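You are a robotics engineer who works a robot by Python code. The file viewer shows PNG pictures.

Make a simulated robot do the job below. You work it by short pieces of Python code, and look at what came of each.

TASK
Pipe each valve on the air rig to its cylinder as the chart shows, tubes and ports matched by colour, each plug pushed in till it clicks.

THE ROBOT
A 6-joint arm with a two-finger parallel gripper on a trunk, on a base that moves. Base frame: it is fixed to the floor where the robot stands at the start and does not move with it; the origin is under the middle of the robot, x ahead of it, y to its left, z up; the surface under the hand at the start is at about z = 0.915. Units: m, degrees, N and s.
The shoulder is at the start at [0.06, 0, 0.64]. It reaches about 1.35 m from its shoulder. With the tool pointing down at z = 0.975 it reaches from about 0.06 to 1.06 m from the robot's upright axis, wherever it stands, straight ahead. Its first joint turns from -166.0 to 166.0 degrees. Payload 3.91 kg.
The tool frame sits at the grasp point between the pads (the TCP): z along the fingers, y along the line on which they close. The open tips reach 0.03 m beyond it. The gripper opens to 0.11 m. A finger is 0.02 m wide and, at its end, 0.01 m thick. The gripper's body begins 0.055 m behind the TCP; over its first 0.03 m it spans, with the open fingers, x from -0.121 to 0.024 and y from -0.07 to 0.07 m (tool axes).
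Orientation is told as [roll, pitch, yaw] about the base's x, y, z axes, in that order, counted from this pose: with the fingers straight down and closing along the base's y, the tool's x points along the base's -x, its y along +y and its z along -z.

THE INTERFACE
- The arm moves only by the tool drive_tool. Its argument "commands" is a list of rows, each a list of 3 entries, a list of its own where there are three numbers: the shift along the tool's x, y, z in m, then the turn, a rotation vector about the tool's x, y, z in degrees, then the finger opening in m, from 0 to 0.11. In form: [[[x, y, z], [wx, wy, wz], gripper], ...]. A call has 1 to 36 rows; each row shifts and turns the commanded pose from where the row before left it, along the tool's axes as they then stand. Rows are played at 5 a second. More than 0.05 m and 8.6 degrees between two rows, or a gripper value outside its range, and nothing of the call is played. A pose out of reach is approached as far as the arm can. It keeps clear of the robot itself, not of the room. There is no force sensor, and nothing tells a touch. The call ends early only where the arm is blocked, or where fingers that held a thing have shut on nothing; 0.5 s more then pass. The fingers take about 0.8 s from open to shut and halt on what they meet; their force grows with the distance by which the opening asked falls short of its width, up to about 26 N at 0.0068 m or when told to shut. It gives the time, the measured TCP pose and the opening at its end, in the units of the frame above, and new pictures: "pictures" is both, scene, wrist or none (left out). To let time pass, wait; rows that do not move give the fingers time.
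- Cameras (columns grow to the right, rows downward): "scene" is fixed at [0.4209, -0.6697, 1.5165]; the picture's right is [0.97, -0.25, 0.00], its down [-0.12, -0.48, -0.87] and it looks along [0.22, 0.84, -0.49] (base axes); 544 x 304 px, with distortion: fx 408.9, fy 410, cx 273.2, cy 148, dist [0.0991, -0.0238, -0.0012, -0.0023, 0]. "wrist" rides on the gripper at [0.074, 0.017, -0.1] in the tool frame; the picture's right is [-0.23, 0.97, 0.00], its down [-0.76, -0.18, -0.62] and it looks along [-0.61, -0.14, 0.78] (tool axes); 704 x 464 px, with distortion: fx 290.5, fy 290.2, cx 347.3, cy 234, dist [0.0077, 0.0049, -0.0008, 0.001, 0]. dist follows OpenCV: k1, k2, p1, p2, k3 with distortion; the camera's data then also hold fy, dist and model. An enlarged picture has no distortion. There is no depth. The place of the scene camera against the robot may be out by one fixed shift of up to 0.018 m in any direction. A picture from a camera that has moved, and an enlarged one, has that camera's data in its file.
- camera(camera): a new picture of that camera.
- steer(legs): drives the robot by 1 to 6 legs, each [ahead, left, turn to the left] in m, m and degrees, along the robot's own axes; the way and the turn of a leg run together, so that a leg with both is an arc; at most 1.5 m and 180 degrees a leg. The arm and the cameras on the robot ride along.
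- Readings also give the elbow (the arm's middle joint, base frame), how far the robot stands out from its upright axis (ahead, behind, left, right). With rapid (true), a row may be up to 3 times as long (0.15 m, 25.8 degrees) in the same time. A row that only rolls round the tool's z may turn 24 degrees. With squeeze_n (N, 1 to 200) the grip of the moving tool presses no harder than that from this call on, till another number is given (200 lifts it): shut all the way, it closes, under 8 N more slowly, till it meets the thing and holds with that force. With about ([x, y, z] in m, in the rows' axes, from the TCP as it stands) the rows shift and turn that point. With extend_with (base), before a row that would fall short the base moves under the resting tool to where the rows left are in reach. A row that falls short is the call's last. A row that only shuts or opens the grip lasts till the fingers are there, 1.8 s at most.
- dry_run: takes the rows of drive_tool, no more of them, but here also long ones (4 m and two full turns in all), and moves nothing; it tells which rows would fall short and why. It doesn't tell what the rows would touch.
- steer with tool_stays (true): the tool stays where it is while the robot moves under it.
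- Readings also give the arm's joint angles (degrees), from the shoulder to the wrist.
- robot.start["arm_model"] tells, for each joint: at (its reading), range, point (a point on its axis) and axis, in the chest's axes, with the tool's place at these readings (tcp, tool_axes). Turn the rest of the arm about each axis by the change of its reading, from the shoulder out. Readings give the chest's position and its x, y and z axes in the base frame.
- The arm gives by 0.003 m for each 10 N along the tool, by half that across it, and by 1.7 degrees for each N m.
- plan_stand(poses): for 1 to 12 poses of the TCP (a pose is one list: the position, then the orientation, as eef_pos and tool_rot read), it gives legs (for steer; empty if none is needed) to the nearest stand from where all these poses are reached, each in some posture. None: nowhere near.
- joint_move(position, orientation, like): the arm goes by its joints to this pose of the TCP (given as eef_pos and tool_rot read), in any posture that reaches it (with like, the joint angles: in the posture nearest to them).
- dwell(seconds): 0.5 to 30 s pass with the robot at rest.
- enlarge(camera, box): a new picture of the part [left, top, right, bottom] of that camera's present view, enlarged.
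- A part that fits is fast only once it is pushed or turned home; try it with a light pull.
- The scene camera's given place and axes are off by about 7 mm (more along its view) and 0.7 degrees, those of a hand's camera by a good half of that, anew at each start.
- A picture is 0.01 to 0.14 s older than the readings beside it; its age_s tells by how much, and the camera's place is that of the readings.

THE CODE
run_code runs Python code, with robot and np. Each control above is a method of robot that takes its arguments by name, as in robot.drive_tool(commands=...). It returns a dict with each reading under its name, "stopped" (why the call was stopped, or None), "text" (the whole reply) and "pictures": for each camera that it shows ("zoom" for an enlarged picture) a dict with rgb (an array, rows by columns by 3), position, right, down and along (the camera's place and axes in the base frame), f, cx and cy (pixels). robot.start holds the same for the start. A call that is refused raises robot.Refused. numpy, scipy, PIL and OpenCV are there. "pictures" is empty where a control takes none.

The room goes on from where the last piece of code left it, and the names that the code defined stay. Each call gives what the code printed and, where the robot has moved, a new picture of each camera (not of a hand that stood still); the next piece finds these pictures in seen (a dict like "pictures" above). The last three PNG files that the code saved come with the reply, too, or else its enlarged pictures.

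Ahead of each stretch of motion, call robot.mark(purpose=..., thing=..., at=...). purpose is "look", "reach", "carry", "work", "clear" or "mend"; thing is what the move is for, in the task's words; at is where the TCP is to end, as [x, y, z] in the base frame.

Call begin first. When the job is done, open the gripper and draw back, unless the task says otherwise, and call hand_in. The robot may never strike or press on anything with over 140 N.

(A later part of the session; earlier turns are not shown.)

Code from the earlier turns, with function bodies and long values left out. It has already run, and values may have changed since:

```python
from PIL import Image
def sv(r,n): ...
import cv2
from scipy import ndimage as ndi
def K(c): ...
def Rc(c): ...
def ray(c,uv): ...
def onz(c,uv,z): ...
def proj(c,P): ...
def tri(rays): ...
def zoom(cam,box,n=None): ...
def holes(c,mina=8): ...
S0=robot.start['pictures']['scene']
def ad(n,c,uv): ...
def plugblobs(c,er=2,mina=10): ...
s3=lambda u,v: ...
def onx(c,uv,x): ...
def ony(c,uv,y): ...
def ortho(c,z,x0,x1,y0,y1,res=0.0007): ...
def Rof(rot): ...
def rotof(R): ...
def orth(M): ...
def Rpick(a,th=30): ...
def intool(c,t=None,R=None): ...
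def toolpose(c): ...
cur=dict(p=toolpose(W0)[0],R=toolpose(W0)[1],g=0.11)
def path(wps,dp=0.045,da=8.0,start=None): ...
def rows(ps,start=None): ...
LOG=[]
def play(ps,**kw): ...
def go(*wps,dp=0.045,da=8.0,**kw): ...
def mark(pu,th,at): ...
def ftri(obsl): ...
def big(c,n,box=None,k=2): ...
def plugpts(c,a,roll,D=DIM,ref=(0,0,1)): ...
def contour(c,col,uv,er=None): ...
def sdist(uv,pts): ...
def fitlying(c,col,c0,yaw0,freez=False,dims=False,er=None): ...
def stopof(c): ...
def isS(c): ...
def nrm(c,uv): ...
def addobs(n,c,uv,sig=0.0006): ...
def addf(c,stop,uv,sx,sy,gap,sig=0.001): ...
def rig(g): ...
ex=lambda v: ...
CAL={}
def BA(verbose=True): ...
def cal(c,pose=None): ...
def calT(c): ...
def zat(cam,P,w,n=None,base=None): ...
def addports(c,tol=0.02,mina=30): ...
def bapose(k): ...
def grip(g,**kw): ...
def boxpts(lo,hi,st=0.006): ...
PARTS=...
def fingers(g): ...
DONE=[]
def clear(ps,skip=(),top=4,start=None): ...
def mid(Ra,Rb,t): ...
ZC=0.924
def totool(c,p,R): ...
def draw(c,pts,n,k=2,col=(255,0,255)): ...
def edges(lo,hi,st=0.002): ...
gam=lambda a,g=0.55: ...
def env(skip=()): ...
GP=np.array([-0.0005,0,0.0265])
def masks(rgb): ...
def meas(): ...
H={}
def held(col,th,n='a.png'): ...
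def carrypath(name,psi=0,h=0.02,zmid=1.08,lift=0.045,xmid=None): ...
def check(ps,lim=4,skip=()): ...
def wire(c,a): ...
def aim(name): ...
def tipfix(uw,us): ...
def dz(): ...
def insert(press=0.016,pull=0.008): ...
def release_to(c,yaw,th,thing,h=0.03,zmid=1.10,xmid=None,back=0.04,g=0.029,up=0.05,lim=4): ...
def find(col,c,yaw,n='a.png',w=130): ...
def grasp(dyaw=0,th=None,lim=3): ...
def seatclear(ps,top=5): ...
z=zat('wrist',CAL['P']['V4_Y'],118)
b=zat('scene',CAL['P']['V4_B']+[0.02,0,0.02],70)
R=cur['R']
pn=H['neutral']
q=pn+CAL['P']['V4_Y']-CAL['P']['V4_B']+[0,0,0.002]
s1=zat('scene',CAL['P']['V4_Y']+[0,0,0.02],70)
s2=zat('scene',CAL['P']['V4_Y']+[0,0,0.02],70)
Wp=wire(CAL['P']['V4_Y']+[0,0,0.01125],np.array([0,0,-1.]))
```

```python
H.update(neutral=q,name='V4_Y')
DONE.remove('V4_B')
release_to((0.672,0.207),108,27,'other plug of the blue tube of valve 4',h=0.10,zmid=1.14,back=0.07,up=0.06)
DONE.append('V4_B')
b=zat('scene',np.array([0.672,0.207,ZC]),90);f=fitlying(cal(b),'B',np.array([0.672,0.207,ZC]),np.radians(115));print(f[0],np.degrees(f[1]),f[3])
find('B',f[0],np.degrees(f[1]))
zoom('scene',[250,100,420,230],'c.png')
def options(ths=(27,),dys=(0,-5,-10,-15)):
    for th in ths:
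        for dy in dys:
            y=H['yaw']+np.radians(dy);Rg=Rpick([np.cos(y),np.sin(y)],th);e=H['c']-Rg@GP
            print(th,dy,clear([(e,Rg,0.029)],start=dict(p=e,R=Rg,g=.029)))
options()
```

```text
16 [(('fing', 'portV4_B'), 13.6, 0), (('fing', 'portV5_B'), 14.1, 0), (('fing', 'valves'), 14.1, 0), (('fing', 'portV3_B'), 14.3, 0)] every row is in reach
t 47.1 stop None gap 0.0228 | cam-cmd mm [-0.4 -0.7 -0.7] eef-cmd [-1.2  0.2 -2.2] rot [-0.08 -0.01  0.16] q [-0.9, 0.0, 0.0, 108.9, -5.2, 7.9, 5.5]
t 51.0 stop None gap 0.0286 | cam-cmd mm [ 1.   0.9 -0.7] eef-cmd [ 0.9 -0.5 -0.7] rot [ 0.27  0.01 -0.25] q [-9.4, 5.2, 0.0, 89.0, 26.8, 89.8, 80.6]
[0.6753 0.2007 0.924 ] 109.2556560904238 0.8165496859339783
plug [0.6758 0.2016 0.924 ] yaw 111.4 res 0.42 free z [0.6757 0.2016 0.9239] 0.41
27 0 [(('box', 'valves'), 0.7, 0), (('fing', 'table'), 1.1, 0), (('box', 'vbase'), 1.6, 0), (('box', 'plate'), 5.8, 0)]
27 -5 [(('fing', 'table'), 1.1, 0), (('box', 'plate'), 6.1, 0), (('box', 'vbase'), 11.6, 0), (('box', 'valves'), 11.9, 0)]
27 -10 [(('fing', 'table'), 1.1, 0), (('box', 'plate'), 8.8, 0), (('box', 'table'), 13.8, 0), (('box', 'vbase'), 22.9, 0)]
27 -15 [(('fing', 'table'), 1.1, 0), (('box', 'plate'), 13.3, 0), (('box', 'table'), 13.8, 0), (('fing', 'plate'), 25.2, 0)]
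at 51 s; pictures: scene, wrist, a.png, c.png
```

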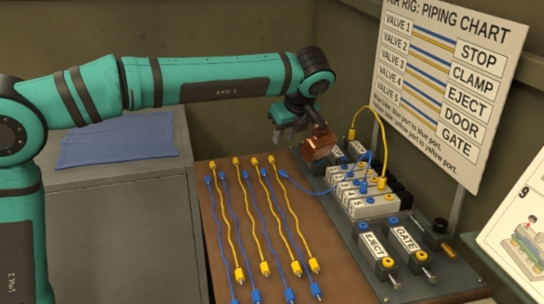

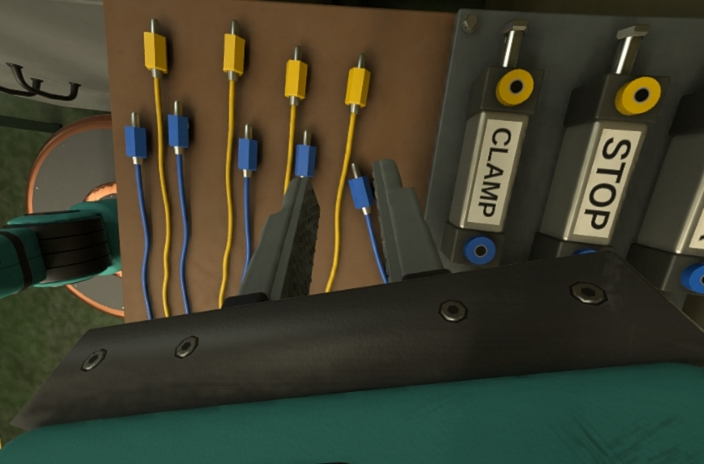

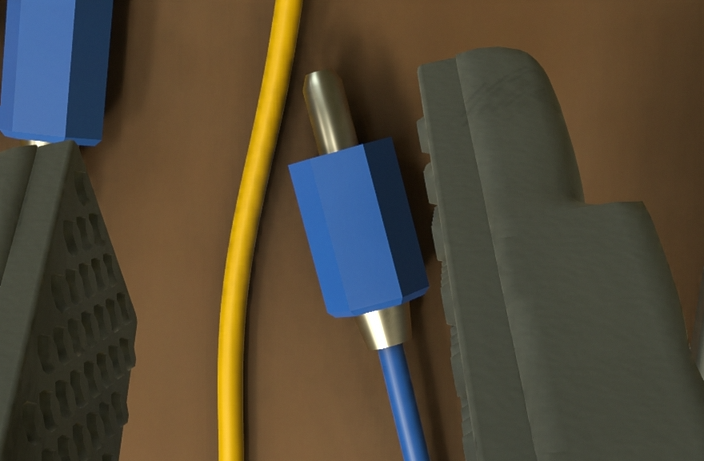

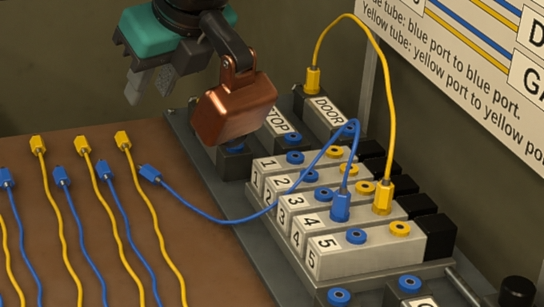

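```python
def lower(dyaw=0,th=None,g=None,h=0.018,side=0):
    th=th or H['th'];y=H['yaw']+np.radians(dyaw);Rg=Rpick([np.cos(y),np.sin(y)],th);g=g or cur['g'];H['th']=th
    end=H['c']-Rg@GP+Rg[:,1]*side
    ps=path([(end+[0,0,(h+cur['p'][2]-end[2])/2],Rg,g),(end+[0,0,h],Rg,g)],dp=0.035);check(ps)
    mark('reach',H['thing'],end);play(ps);return find(H['col'],H['c'],np.degrees(H['yaw']))
lower(-5,g=0.0255,side=0.002)
assert H['res']<1.5
H['c']=H['c']+cur['R'][:,1]*0.002;H['c'][2]=(ZC+H['zfree'])/2
grasp(-5)
zoom('scene',[250,100,420,230],'b.png');
```

```text
3 [(('box', 'valves'), 12.6, 2), (('box', 'vbase'), 17.4, 2), (('fing', 'table'), 19.1, 2), (('box', 'plate'), 23.8, 2)] every row is in reach
t 52.3 stop None gap 0.0258 | cam-cmd mm [ 0.  -0.3 -2.4] eef-cmd [ 0.4  0.1 -2.2] rot [ 0.17 -0.1  -0.07] q [-8.9, 5.9, 0.0, 96.8, 27.1, 81.8, 77.4]
plug [0.6755 0.2015 0.924 ] yaw 111.4 res 1.45 free z [0.6752 0.2014 0.922 ] 0.56
[(('fing', 'table'), 0.1, 0), (('box', 'plate'), 4.8, 0), (('box', 'vbase'), 9.9, 0), (('box', 'valves'), 10.2, 0)]
t 52.9 stop None gap 0.0256 | cam-cmd mm [ 1.9 -1.1  0.4] eef-cmd [1.2 0.2 0.7] rot [ 0.13 -0.22  0.02] q [-8.9, 6.1, 0.0, 98.1, 27.2, 80.4, 76.7]
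t 53.5 stop None gap 0.0145 | cam-cmd mm [ 1.5 -1.1  0. ] eef-cmd [0.8 0.  0.6] rot [ 0.06  0.02 -0.04] q [-8.9, 6.2, 0.0, 98.1, 27.2, 80.5, 76.8]
in hand [-1.3 -0.  27.9] yaw err 0.4 res 6.14
at 54 s; pictures: scene, wrist, a.png, c.png, b.png
```

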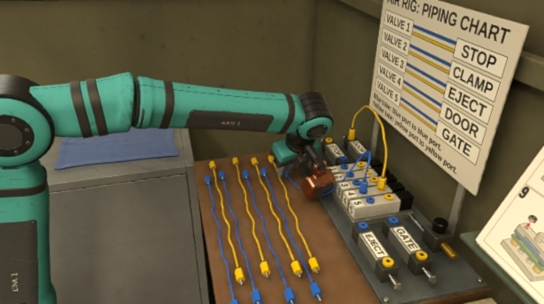

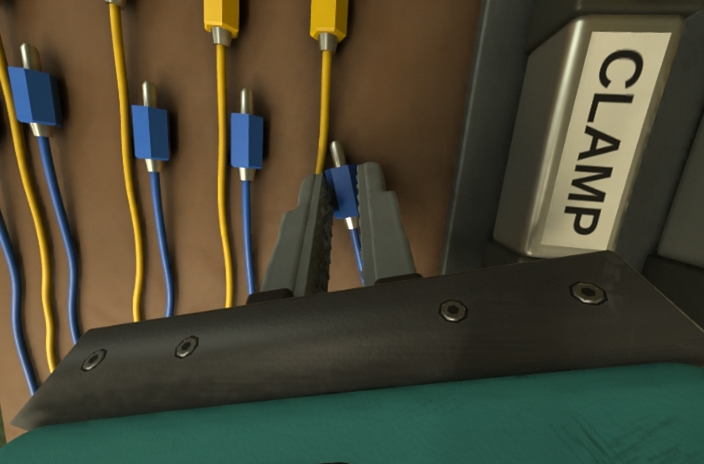

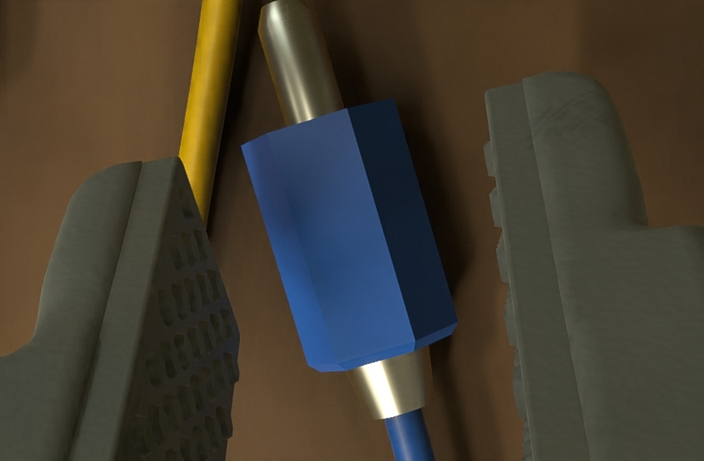

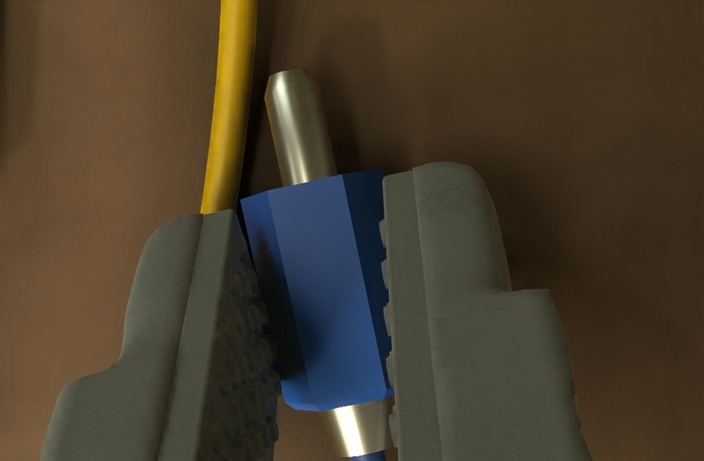

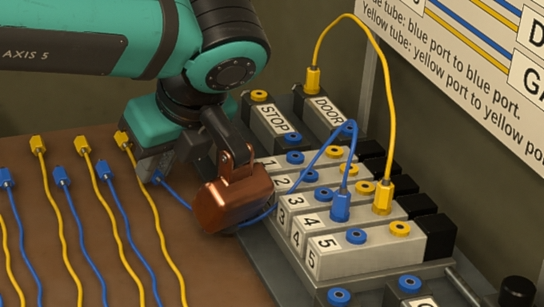

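```python
def psiopts(name,psis):
    for psi in psis:
        Rb=Rof([0,-(90-H['th']),psi]);e=CAL['P'][name]+[0,0,-0.014]-Rb@H['tip']
        print(psi,clear([(e,Rb,0.023)],start=dict(p=e,R=Rb,g=0),top=6)[2:])
psiopts('DOOR_B',(-20,-10,0,10,20,25))
zz=zoom('scene',[260,100,410,220])
# camera housing as seen at valve 4's blue port
k=[i for i,l in enumerate(LOG) if abs(l['q'][3]-110.4)<0.05][0];l=LOG[k]
tt=totool(zz,(l['p']+l['eef'])/2,l['R'])
print([ony(tt,np.array(uv)/2,0.006) for uv in[(310,458),(360,450),(357,420),(302,426)]],[ony(tt,np.array(uv)/2,0.034) for uv in[(297,392),(345,388)]])
c=PARTS['cam'];Rb=Rof([0,-63,0]);print((c@Rb.T).min(0),(c@Rb.T).max(0));print(np.array([ony(tt,np.array(uv)/2,0.006) for uv in[(310,458),(360,450),(357,420),(302,426)]])@Rb.T)
```

```text
-20 [(('cam', 'portCLAMP_Y'), 3.6, 0), (('fing', 'DOOR'), 4.0, 0), (('fing', 'portSTOP_B'), 20.7, 0), (('fing', 'STOP'), 21.3, 0)]
-10 [(('fing', 'DOOR'), 4.0, 0), (('body', 'portV1_B'), 14.1, 0), (('body', 'valves'), 16.0, 0), (('fing', 'valves'), 20.8, 0)]
0 [(('fing', 'DOOR'), 4.0, 0), (('cam', 'portCLAMP_B'), 8.4, 0), (('body', 'portV1_B'), 11.4, 0), (('fing', 'valves'), 15.7, 0)]
10 [(('fing', 'DOOR'), 4.0, 0), (('cam', 'portCLAMP_B'), 7.6, 0), (('fing', 'valves'), 11.1, 0), (('body', 'portV1_B'), 12.6, 0)]
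20 [(('cam', 'CLAMP'), 6.4, 0), (('fing', 'valves'), 7.3, 0), (('fing', 'portV1_Y'), 11.2, 0), (('body', 'portV2_Y'), 12.1, 0)]
25 [(('fing', 'valves'), 5.9, 0), (('cam', 'valves'), 7.6, 0), (('fing', 'portV1_Y'), 10.4, 0), (('cam', 'vbase'), 10.6, 0)]
[array([ 0.0914,  0.006 , -0.1212]), array([ 0.0815,  0.006 , -0.1019]), array([ 0.0686,  0.006 , -0.1105]), array([ 0.0783,  0.006 , -0.1321])] [array([ 0.0776,  0.034 , -0.1255]), array([ 0.0694,  0.034 , -0.1058])]
[-0.1562  0.0022 -0.0389] [-0.1242  0.0354 -0.0059]
[[-0.1495  0.006  -0.0264]
 [-0.1278  0.006  -0.0263]
 [-0.1296  0.006  -0.011 ]
 [-0.1532  0.006  -0.0098]]
at 54 s; pictures: 183_zoom.png
```

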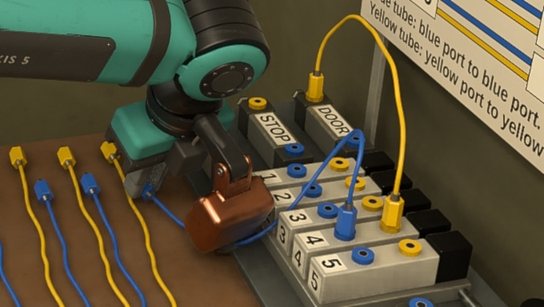

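```python
ps=carrypath('DOOR_B',psi=19,zmid=1.08,lift=0.05);check(ps);seatclear(ps)
mark('carry','blue tube plug to DOOR blue port',ps[-1][0]-[0,0,0.02])
r=play(ps);aim('DOOR_B');zoom('scene',[270,70,420,220],'c.png');
```

```text
16 [(('box', 'valves'), 12.0, 0), (('cam', 'valves'), 17.2, 15), (('box', 'vbase'), 24.1, 0), (('fing', 'table'), 24.2, 0)] every row is in reach
seated [(('fing', 'portDOOR_B'), 1.1, 0), (('cam', 'CLAMP'), 3.7, 0), (('fing', 'DOOR'), 6.0, 0), (('fing', 'valves'), 8.7, 0), (('cam', 'portCLAMP_B'), 12.2, 0)]
t 57.4 stop None gap 0.0145 | cam-cmd mm [ 0.1  0.4 -1. ] eef-cmd [ 0.  -0.3 -0.1] rot [ 0.02  0.07 -0.14] q [-9.4, 5.9, 0.0, 100.4, 38.1, 13.6, -41.6]
ports ['DOOR_B', 'V1_Y'] fix mm [ 0.5 -0.3  0.5] res 1.1 TIP-PORT [ 0.6 -0.3 19.9] axis [-0.0008  0.     -1.    ]
at 57 s; pictures: scene, wrist, a.png, b.png, c.png
```

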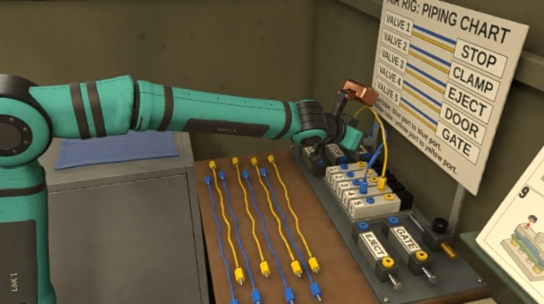

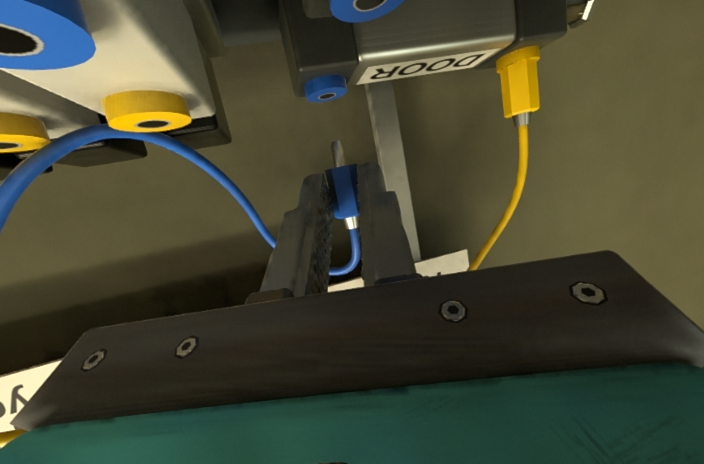

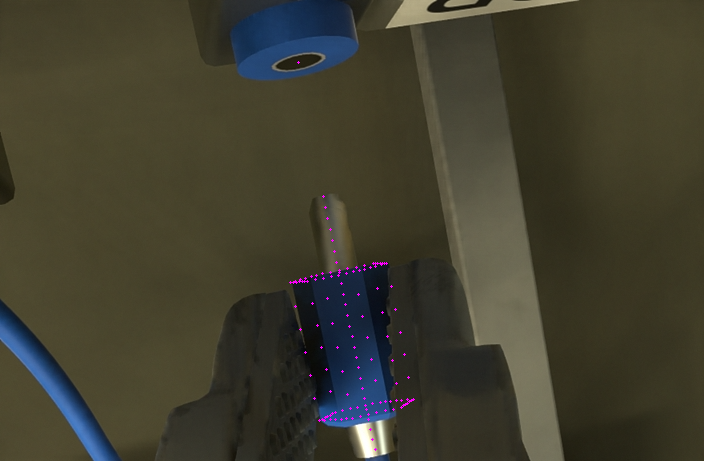

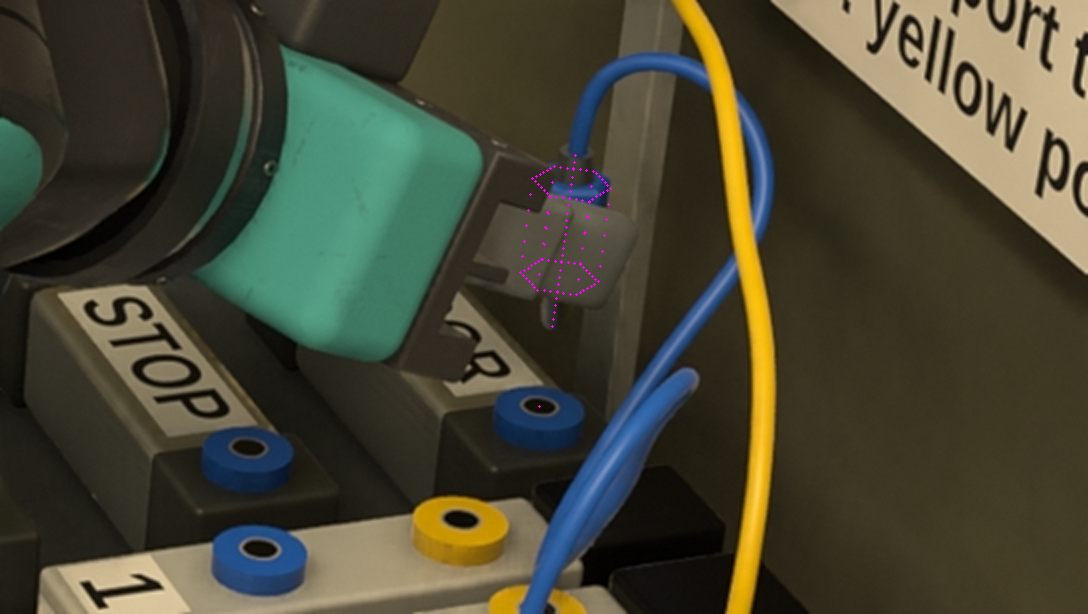

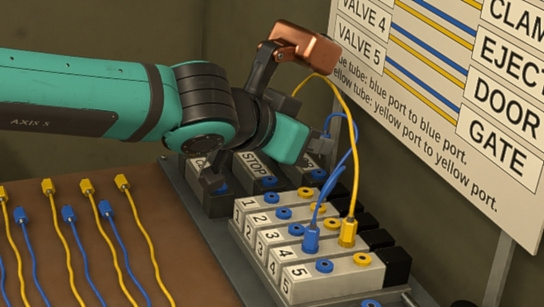

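```python
tipfix((326,194),(550,326))
insert(press=0.0165,pull=0.0085)
big(zoom('scene',[315,115,415,205]),'c.png')
```

```text
tip-port [ 0.3  0.2 19.8] [0.0001, 0.0001]
t 58.8 stop None gap 0.0145 | cam-cmd mm [0.4 0.5 0.2] eef-cmd [ 0.9 -0.9  1.1] rot [ 0.11 -0.09 -0.01] q [-9.3, 6.4, 0.0, 102.4, 46.5, 11.8, -50.2]
t 59.9 stop None gap 0.0145 | cam-cmd mm [-0.4 -0.2  3.6] eef-cmd [-0.3  0.   3.4] rot [ 0.2  -0.49 -0.06] q [-9.3, 6.6, 0.0, 103.2, 51.6, 10.9, -55.2]
t 60.7 stop None gap 0.0145 | cam-cmd mm [ 0.9  0.9 -4.1] eef-cmd [ 0.2  0.1 -4.3] rot [-0.05  0.53  0.09] q [-9.3, 6.6, 0.0, 102.8, 46.5, 11.9, -50.3]
give mm: entry 1.3 press 4.1 pull -3.6; depth pressed 12.4 pulled 12.1
at 61 s; pictures: scene, wrist, a.png, b.png, c.png
```

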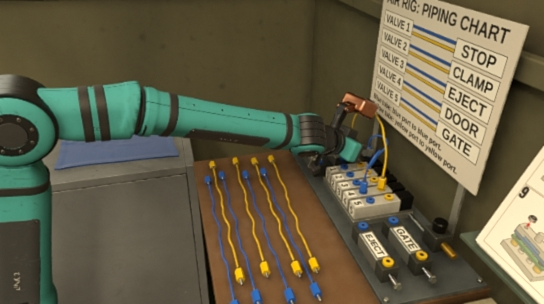

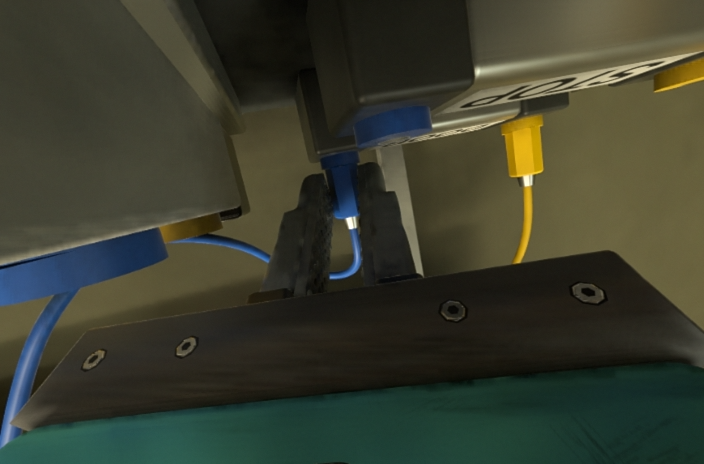

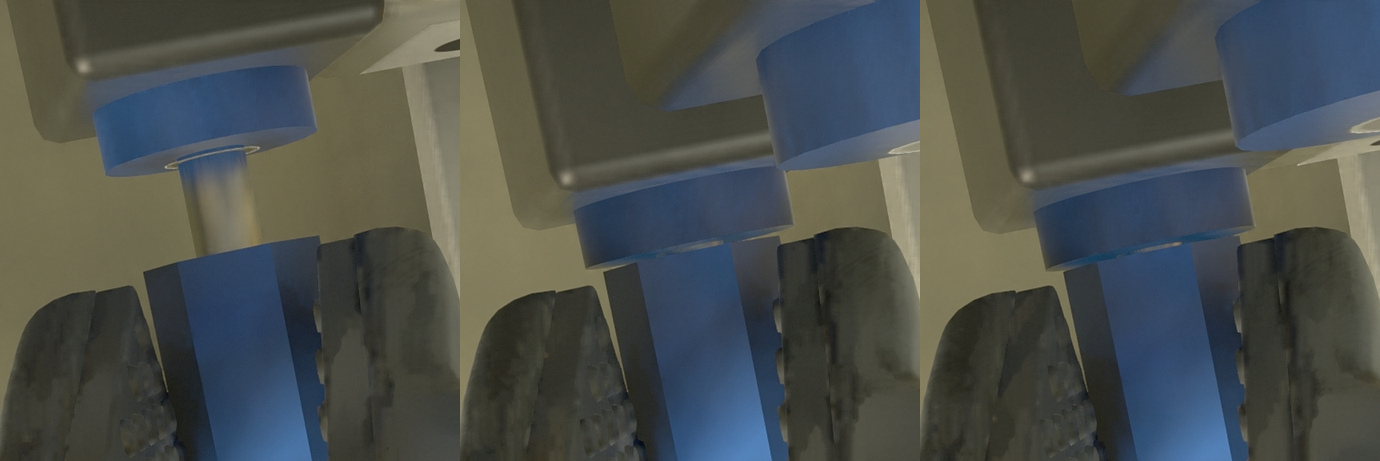

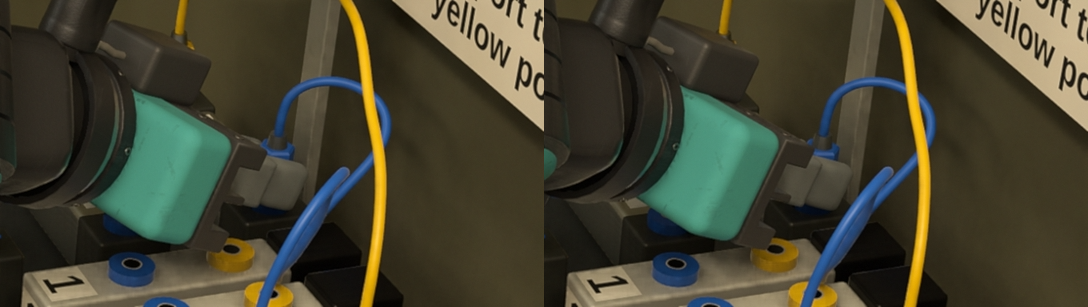

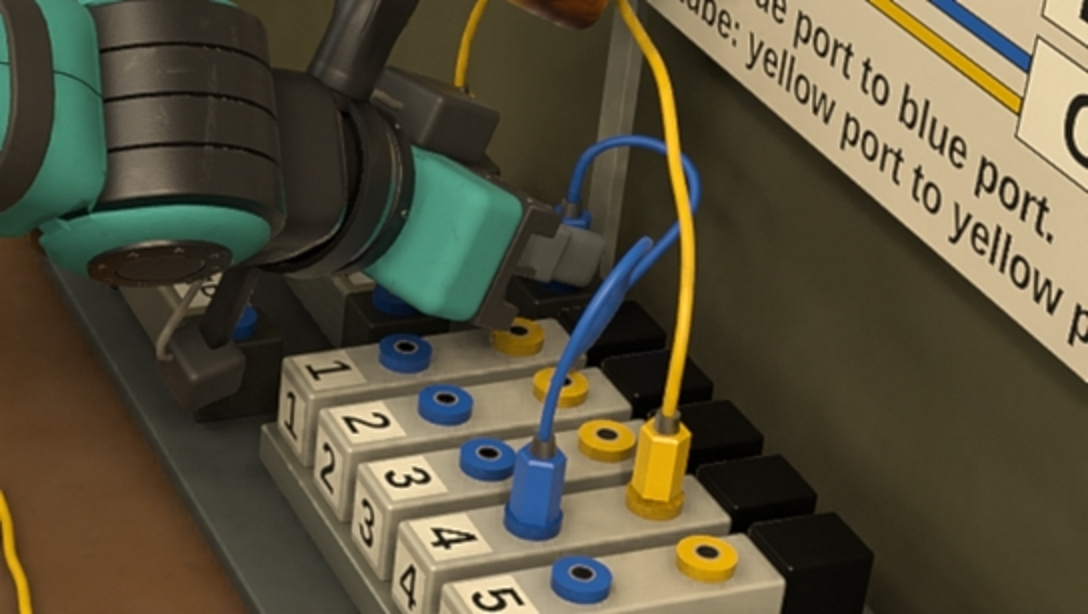

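```python
def sfind(col,c,yaw,n=None):
    c=np.array([c[0],c[1],ZC]);b=zat('scene',c,90,n);f=fitlying(cal(b),col,c,np.radians(yaw));print('scene',f[0],round(np.degrees(f[1]),1),round(f[3],2));return f[0],np.degrees(f[1])
c,y=sfind('Y',(0.661,0.283),88)
assert np.linalg.norm(c[:2]-[0.661,0.283])<0.01
release_to(c,y,27,'first plug of the yellow tube for valve 5',zmid=1.08,back=0.045)
find('Y',c,y)
big(zoom('scene',[315,100,415,205]),'c.png')
```

```text
scene [0.6583 0.228  0.924 ] 88.9 21.14
Traceback (most recent call last):
  File "code42", line 4, in <module>
    assert np.linalg.norm(c[:2]-[0.661,0.283])<0.01
           ^^^^^^^^^^^^^^^^^^^^^^^^^^^^^^^^^^^^^^^^
AssertionError
at 61 s; pictures: 202_zoom.png
```

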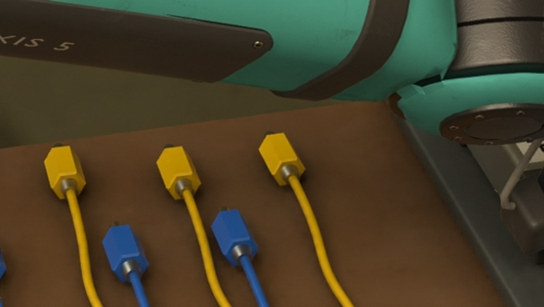

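```python
def contour(c,col,uv,er=None):
    m=masks(cv2.GaussianBlur(c['rgb'],(3,3),0))['BY'.index(col)].astype(np.uint8)
    d=np.linalg.norm(onz(c,uv,ZC)-c['position']);er=max(2,int(round(c['f']*0.003/d)))
    el=lambda e:cv2.getStructuringElement(cv2.MORPH_ELLIPSE,(2*e+1,2*e+1))
    m=cv2.morphologyEx(m,cv2.MORPH_CLOSE,np.ones((3,3),np.uint8));m=ndi.binary_fill_holes(m).astype(np.uint8)
    o=cv2.morphologyEx(m,cv2.MORPH_OPEN,el(er));m=cv2.morphologyEx(m&cv2.dilate(o,el(max(1,er//2))),cv2.MORPH_OPEN,el(1))
    cs,_=cv2.findContours(m,cv2.RETR_EXTERNAL,cv2.CHAIN_APPROX_NONE)
    b=max(cs,key=lambda q:cv2.pointPolygonTest(q,(float(uv[0]),float(uv[1])),True))
    return b[:,0].astype(float)
c,y=sfind('Y',(0.661,0.283),88)
assert np.linalg.norm(c[:2]-[0.661,0.283])<0.01
release_to(c,y,27,'first plug of the yellow tube for valve 5',zmid=1.08,back=0.045)
find('Y',c,y)
big(zoom('scene',[315,100,415,205]),'c.png')
```

```text
scene [0.6637 0.2791 0.924 ] 90.3 0.91
18 [(('fing', 'valves'), 13.4, 0), (('fing', 'portV1_Y'), 14.1, 0), (('fing', 'DOOR'), 18.5, 0), (('fing', 'portDOOR_B'), 19.5, 0)] every row is in reach
t 61.5 stop None gap 0.0224 | cam-cmd mm [ 0.1  0.8 -0.9] eef-cmd [ 1.   0.6 -2.2] rot [-0.22  0.17 -0.04] q [-9.3, 6.6, 0.0, 102.9, 48.0, 11.5, -52.0]
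t 66.1 stop None gap 0.0284 | cam-cmd mm [ 1.2 -1.6 -1.4] eef-cmd [ 0.9 -2.  -1.7] rot [ 0.19 -0.11 -0.09] q [-16.0, 3.2, 0.0, 98.6, 27.4, 72.1, 98.6]
plug [0.6644 0.2798 0.924 ] yaw 91.1 res 0.36 free z [0.6644 0.2798 0.924 ] 0.36
at 66 s; pictures: scene, wrist, a.png, c.png
```

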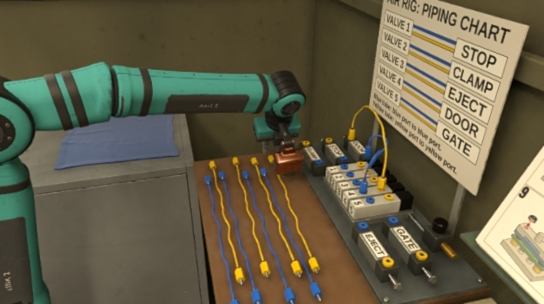

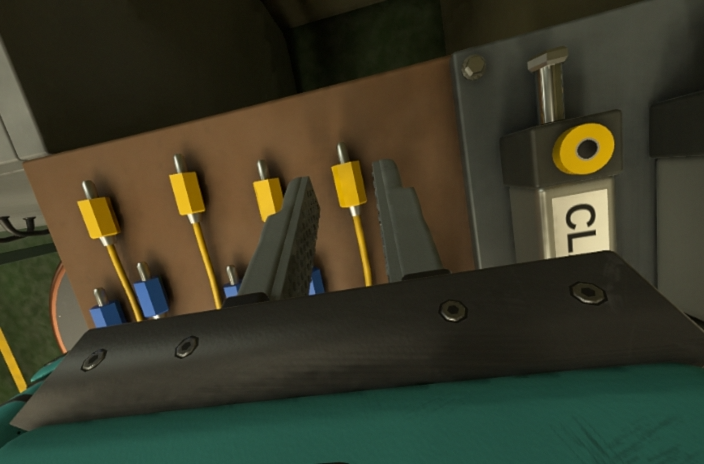

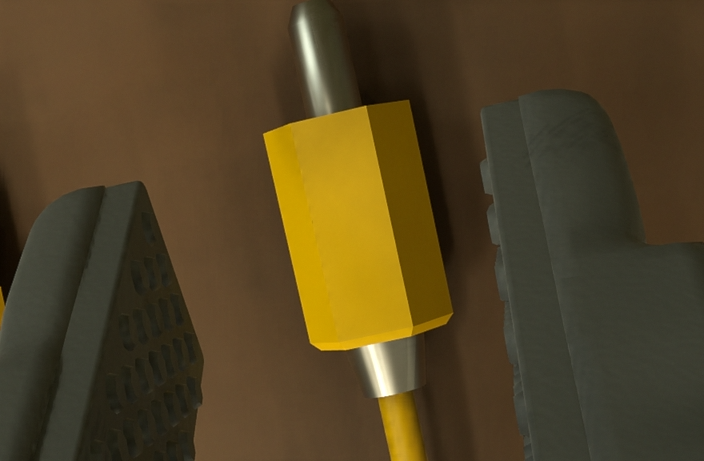

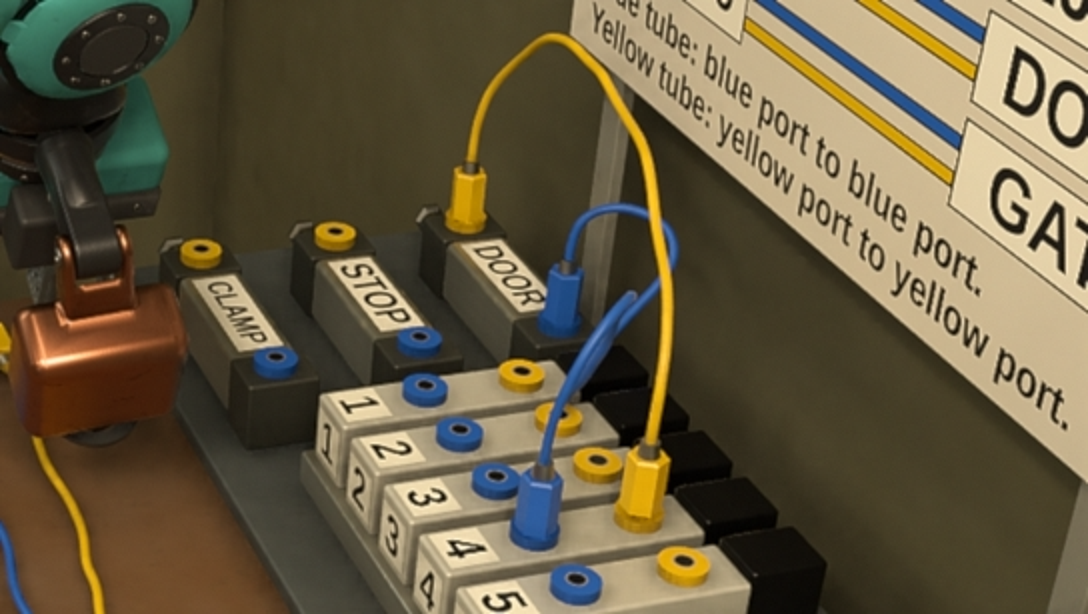

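```python
def carrypath(name,psi=0,h=0.02,zmid=1.08,lift=0.045,lead=0.08,rise=0.025,m=None):
    Ra=cur['R'];Rb=Rof([0,-(90-H['th']),psi]);hov=CAL['P'][name]+[0,0,h]-Rb@H['tip']
    hd=np.array([np.cos(np.radians(psi)),np.sin(np.radians(psi)),0]);pre=hov-hd*lead+[0,0,rise]
    if m is None: m=cur['p']*0.5+pre*0.5;m[2]=zmid
    a=path([(cur['p']+[0,0,lift],mid(Ra,Rb,0.04),0),(np.array(m),mid(Ra,Rb,0.58),0),(pre,Rb,0)])
    return a+path([(hov,Rb,0)],dp=0.028,start=dict(p=pre,R=Rb,g=0))
def carry(name,thing,lim=4,**kw):
    ps=carrypath(name,**kw);check(ps,lim=lim);seatclear(ps)
    mark('carry',thing,ps[-1][0]-[0,0,0.02]);play(ps);aim(name);zoom('scene',[255,90,445,290],'c.png')
grasp()
carry('V5_Y','yellow tube plug to valve 5 yellow port',m=[0.70,0.10,1.09],lead=0.085,rise=0.03)
```

```text
[(('fing', 'table'), 1.1, 0), (('box', 'table'), 13.8, 0), (('box', 'plate'), 29.9, 0), (('body', 'CLAMP'), 33.6, 0)]
t 67.2 stop None gap 0.0284 | cam-cmd mm [ 0.6 -1.6 -0.6] eef-cmd [-0.2 -1.6 -0.2] rot [ 0.05 -0.04 -0.09] q [-16.2, 3.8, 0.0, 100.9, 27.8, 69.9, 96.7]
t 67.9 stop None gap 0.0148 | cam-cmd mm [ 1.1 -2.1 -0.5] eef-cmd [ 0.3 -1.2 -0.7] rot [ 0.09 -0.06 -0.13] q [-16.2, 3.9, 0.0, 100.9, 27.8, 69.9, 96.7]
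in hand [-0.7 -0.1 27.5] yaw err -0.3 res 5.52
20 [(('fing', 'plugV4_Y'), 12.6, 19), (('fing', 'neckV4_B'), 13.3, 19), (('fing', 'neckV4_Y'), 14.3, 19), (('fing', 'plugV4_B'), 21.2, 18)] every row is in reach
seated [(('fing', 'plugV4_B'), 0.3, 0), (('fing', 'portV5_Y'), 2.8, 0), (('fing', 'portV4_Y'), 4.6, 0), (('fing', 'plugV4_Y'), 5.3, 0), (('fing', 'neckV4_B'), 5.3, 0)]
t 72.6 stop None gap 0.0148 | cam-cmd mm [-1.1 -1.7 -0.8] eef-cmd [-1.7 -1.2 -2.5] rot [-0.06  0.01 -0.01] q [2.6, -0.7, 0.0, 106.5, 11.4, 11.2, -12.4]
ports ['V5_Y', 'V5_B', 'V3_Y'] fix mm [0.5 0.1 0.8] res 1.6 TIP-PORT [-0.9 -1.5 19.2] axis [ 0.0002 -0.0013 -1.    ]
at 73 s; pictures: scene, wrist, a.png, b.png, c.png
```

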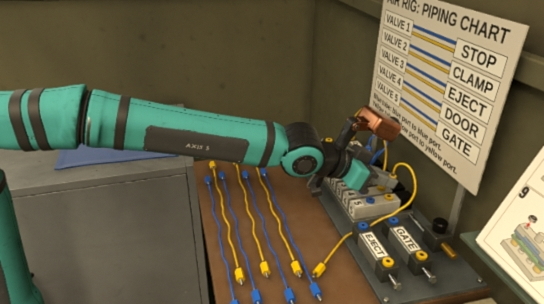

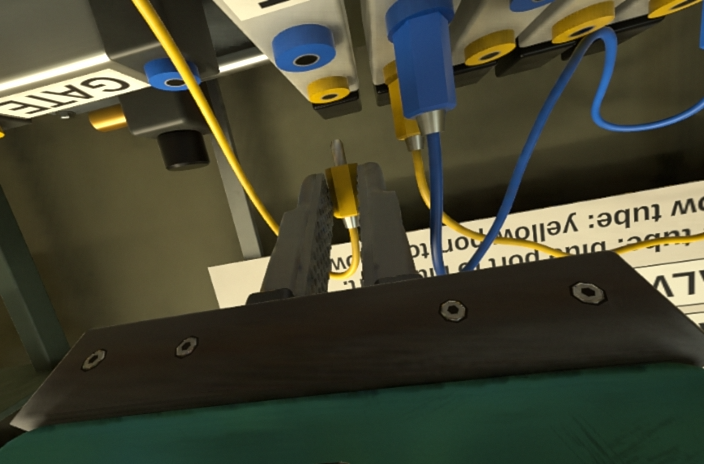

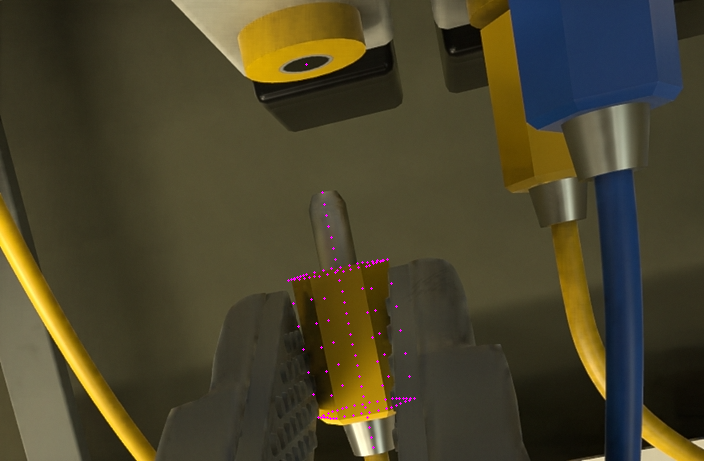

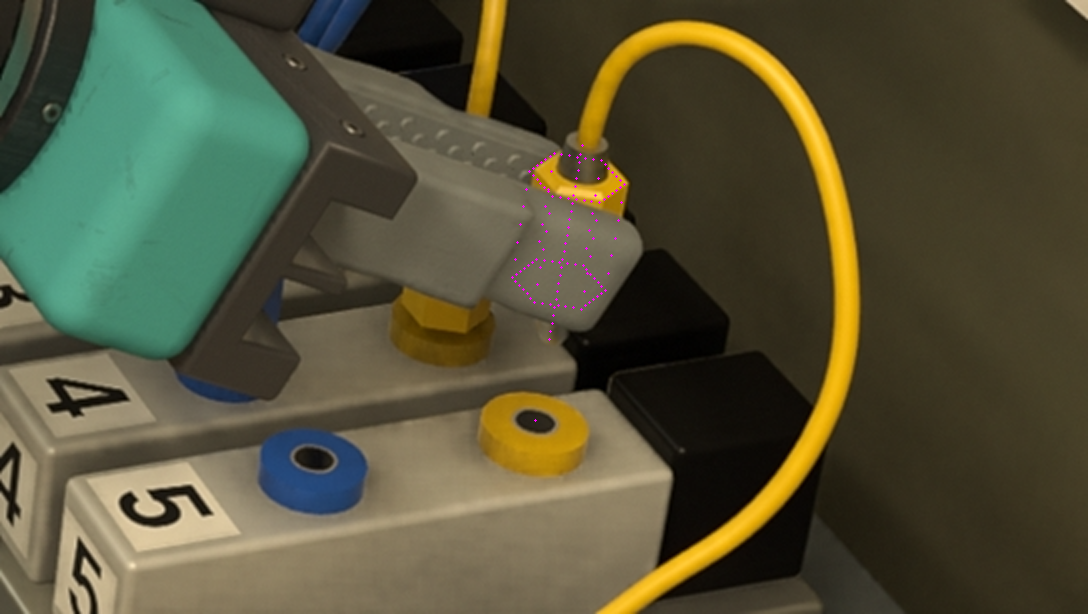

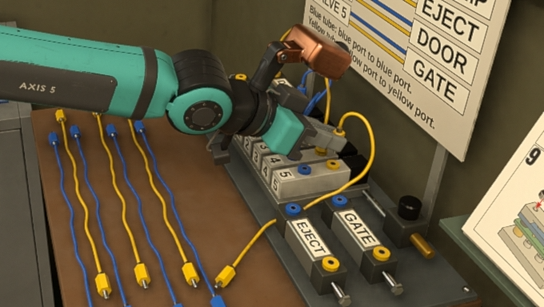

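```python
tipfix((325,190),(553,340))
insert(press=0.0165,pull=0.0085)
c,y=sfind('Y',onz(cal(S0),(319,270),ZC),-150,'c.png')
H.update(c=c,yaw=np.radians(y));options((27,20,12),(0,10,20,30))
```

```text
tip-port [ 0.2 -1.1 18.7] [0.0001, 0.0001]
t 73.9 stop None gap 0.0148 | cam-cmd mm [-0.2 -2.2  0.1] eef-cmd [-1.1 -1.9  1.2] rot [-0.11 -0.02 -0.14] q [2.5, -0.2, 0.0, 108.4, 13.5, 8.8, -14.4]
t 75.0 stop None gap 0.0148 | cam-cmd mm [-1.9 -1.1  2.6] eef-cmd [-0.9 -2.2  1.7] rot [-0.22 -0.53 -0.06] q [2.4, 0.0, 0.0, 109.4, 15.9, 7.2, -17.0]
t 75.9 stop None gap 0.0148 | cam-cmd mm [-0.7 -1.6 -4.9] eef-cmd [-0.6 -1.4 -5.7] rot [-0.07  0.81  0.1 ] q [2.5, 0.0, 0.0, 108.8, 13.9, 9.1, -15.0]
give mm: entry 2.3 press 3.8 pull -3.6; depth pressed 12.7 pulled 12.1
scene [ 0.6499 -0.137   0.924 ] -138.6 1.12
27 0 [(('box', 'EJECT'), -11.3, 0), (('box', 'portEJECT_B'), -4.9, 0), (('box', 'valves'), -3.8, 0), (('box', 'vbase'), -0.0, 0)]
27 10 [(('box', 'valves'), -5.0, 0), (('box', 'EJECT'), 0.4, 0), (('fing', 'table'), 1.1, 0), (('box', 'vbase'), 1.4, 0)]
27 20 [(('fing', 'table'), 1.1, 0), (('box', 'plate'), 8.5, 0), (('box', 'valves'), 11.0, 0), (('box', 'table'), 13.8, 0)]
27 30 [(('fing', 'table'), 1.1, 0), (('box', 'plate'), 13.3, 0), (('box', 'table'), 13.8, 0), (('body', 'EJECT'), 33.6, 0)]
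20 0 [(('box', 'portEJECT_B'), -4.3, 0), (('box', 'EJECT'), -3.7, 0), (('fing', 'table'), 2.1, 0), (('box', 'valves'), 4.9, 0)]
20 10 [(('fing', 'table'), 2.1, 0), (('box', 'EJECT'), 3.0, 0), (('box', 'valves'), 3.0, 0), (('box', 'portEJECT_B'), 10.3, 0)]
20 20 [(('fing', 'table'), 2.1, 0), (('box', 'valves'), 17.8, 0), (('box', 'EJECT'), 20.0, 0), (('box', 'vbase'), 20.9, 0)]
20 30 [(('fing', 'table'), 2.1, 0), (('box', 'plate'), 30.1, 0), (('box', 'table'), 31.3, 0), (('box', 'EJECT'), 37.9, 0)]
12 0 [(('fing', 'table'), 3.3, 0), (('box', 'portEJECT_B'), 7.7, 0), (('box', 'EJECT'), 10.3, 0), (('box', 'valves'), 12.7, 0)]
12 10 [(('fing', 'table'), 3.3, 0), (('box', 'valves'), 14.3, 0), (('box', 'portEJECT_B'), 15.5, 0), (('box', 'EJECT'), 16.0, 0)]
12 20 [(('fing', 'table'), 3.3, 0), (('box', 'valves'), 24.1, 0), (('box', 'EJECT'), 26.3, 0), (('box', 'portEJECT_B'), 32.0, 0)]
12 30 [(('fing', 'table'), 3.3, 0), (('box', 'EJECT'), 41.8, 0), (('box', 'valves'), 42.8, 0), (('body', 'EJECT'), 47.2, 0)]
at 76 s; pictures: scene, wrist, a.png, b.png, c.png
```

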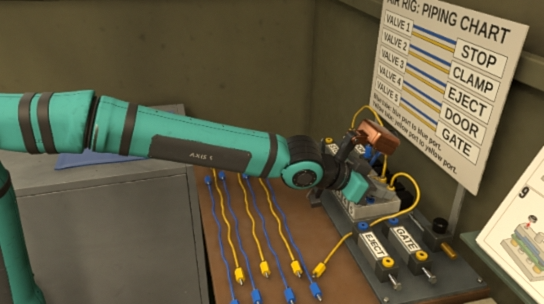

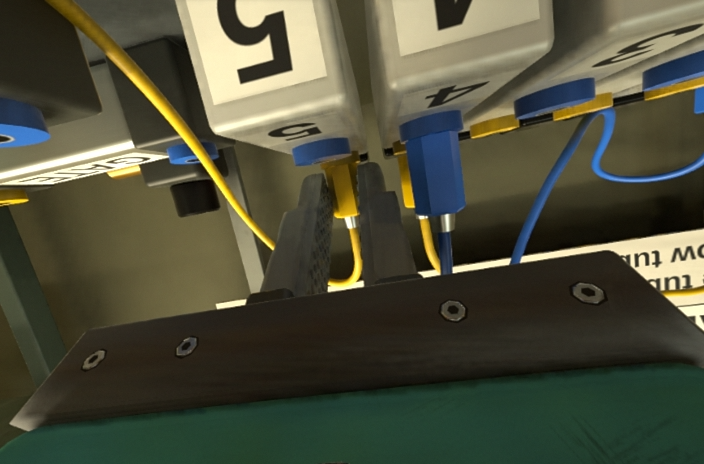

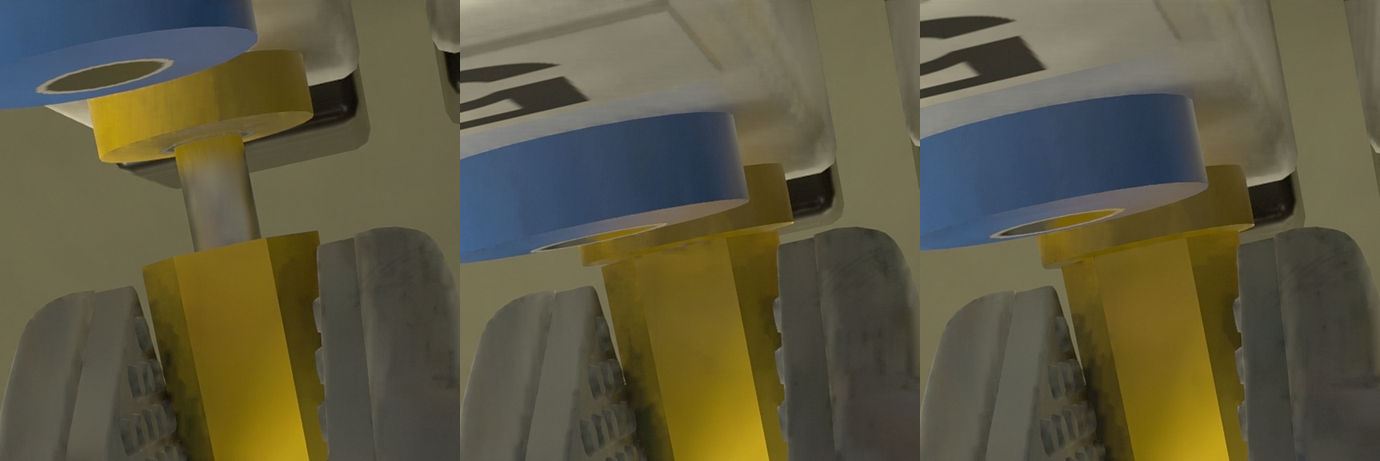

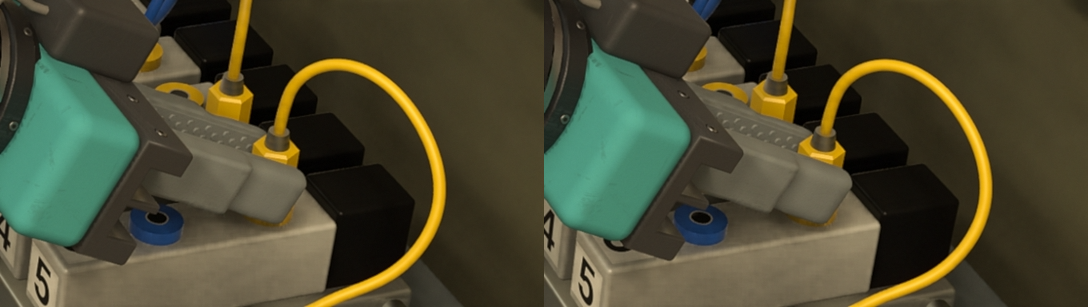

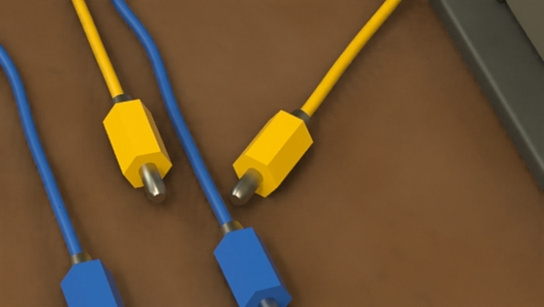

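```python
options((22,),(13,15,17))
_t=dict(H);H.update(th=22,tip=GP+0.0233*np.array([np.cos(.384),0,np.sin(.384)]));psiopts('GATE_Y',(0,10,20));H.update(_t)
GP=np.array([0.0,0,0.0262])
release_to(c,y+15,22,'other plug of the yellow tube of valve 5',h=0.04,zmid=1.10,back=0.07,up=0.04)
find('Y',c,y)
zoom('scene',[255,130,445,304],'c.png');
```

```text
22 13 [(('fing', 'table'), 1.8, 0), (('box', 'valves'), 3.6, 0), (('box', 'EJECT'), 6.6, 0), (('box', 'vbase'), 8.9, 0)]
22 15 [(('fing', 'table'), 1.8, 0), (('box', 'valves'), 6.8, 0), (('box', 'EJECT'), 10.3, 0), (('box', 'vbase'), 10.8, 0)]
22 17 [(('fing', 'table'), 1.8, 0), (('box', 'valves'), 10.3, 0), (('box', 'vbase'), 13.4, 0), (('box', 'EJECT'), 13.8, 0)]
0 [(('cam', 'table'), 15.6, 0), (('body', 'portEJECT_Y'), 19.6, 0), (('fing', 'portEJECT_Y'), 20.3, 0), (('fing', 'EJECT'), 21.8, 0)]
10 [(('cam', 'table'), 15.6, 0), (('fing', 'portEJECT_Y'), 19.3, 0), (('body', 'portEJECT_Y'), 19.5, 0), (('fing', 'EJECT'), 20.3, 0)]
20 [(('cam', 'table'), 15.6, 0), (('fing', 'portEJECT_Y'), 17.8, 0), (('fing', 'EJECT'), 19.2, 0), (('body', 'portEJECT_Y'), 20.4, 0)]
15 [(('fing', 'plugV4_B'), -0.7, 0), (('fing', 'neckV4_B'), 4.3, 0), (('fing', 'plugV4_Y'), 10.0, 0), (('fing', 'neckV4_Y'), 15.3, 0)] every row is in reach
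Traceback (most recent call last):
  File "code46", line 4, in <module>
    release_to(c,y+15,22,'other plug of the yellow tube of valve 5',h=0.04,zmid=1.10,back=0.07,up=0.04)
    ~~~~~~~~~~^^^^^^^^^^^^^^^^^^^^^^^^^^^^^^^^^^^^^^^^^^^^^^^^^^^^^^^^^^^^^^^^^^^^^^^^^^^^^^^^^^^^^^^^^
  File "code32", line 12, in release_to
    check(ps,lim=lim,skip=[name])
    ~~~~~^^^^^^^^^^^^^^^^^^^^^^^^
  File "code30", line 16, in check
    assert cl[0][1]>lim and t.startswith('every row')
           ^^^^^^^^^^^^^^^^^^^^^^^^^^^^^^^^^^^^^^^^^^
AssertionError
at 76 s; pictures: scene, wrist
```

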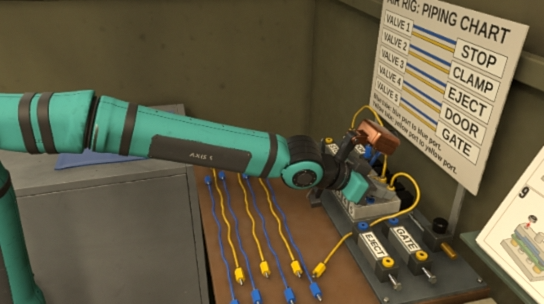

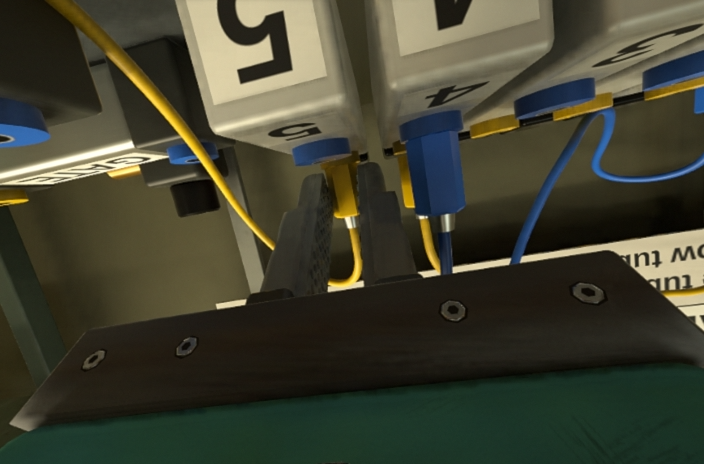

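```python
def release_to(c,yaw,th,thing,h=0.03,zmid=1.10,xmid=None,back=0.04,g=0.029,up=0.05,lim=0.5,go_=0.020,fm=0.6):
    R=cur['R'];pn=H['neutral'];name=H['name']
    Rg=Rpick([np.cos(np.radians(yaw)),np.sin(np.radians(yaw))],th);end=np.array([c[0],c[1],ZC])-Rg@GP
    hd=R[:,2]*[1,1,0];hd/=np.linalg.norm(hd)
    w1=pn-R[:,2]*back;w2=w1-hd*0.035+[0,0,up]
    m=w2*(1-fm)+end*fm;m[2]=max(zmid,end[2]+h+0.02)
    if xmid: m[0]=xmid
    wp=[(w2,mid(R,Rg,0.1),go_),(m,mid(R,Rg,0.62),g)]
    if h<0.06: wp.append((end+[0,0,h+0.035],mid(R,Rg,0.97),g))
    ps=path([(w1,R,go_)],dp=0.036,start=dict(p=pn,R=R,g=go_))+path(wp+[(end+[0,0,h],Rg,g)],start=dict(p=w1,R=R,g=go_))
    check(ps,lim=lim,skip=[name])
    mark('clear','plug in port '+name,w1)
    play([(pn,R,0),(pn,R,go_)])
    if name not in DONE: DONE.append(name)
    assert LOG[-1]['gap']>0.018
    mark('reach',thing,end);play(ps);H.update(th=th,thing=thing)
release_to(c,y+15,22,'other plug of the yellow tube of valve 5',h=0.04,zmid=1.10,back=0.07,up=0.04)
find('Y',c,y)
zoom('scene',[255,130,445,304],'c.png');
```

```text
15 [(('fing', 'plugV4_B'), 0.8, 0), (('fing', 'neckV4_B'), 5.8, 0), (('fing', 'plugV4_Y'), 7.5, 0), (('fing', 'neckV4_Y'), 13.3, 0)] every row is in reach
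t 76.9 stop None gap 0.0196 | cam-cmd mm [-0.6 -1.2 -0.6] eef-cmd [-1.3 -1.5 -1.5] rot [-0.24  0.27  0.11] q [2.5, 0.0, 0.0, 109.0, 14.4, 8.4, -15.5]
t 81.2 stop None gap 0.0295 | cam-cmd mm [ 0.  -0.4 -1.8] eef-cmd [ 0.4 -0.3 -1.4] rot [-0.04 -0.11  0.05] q [5.8, 4.1, 0.0, 95.8, -19.4, 90.3, -60.5]
plug [ 0.6505 -0.1374  0.924 ] yaw -139.8 res 0.95 free z [ 0.6502 -0.1375  0.9258] 0.32
at 81 s; pictures: scene, wrist, a.png, c.png
```

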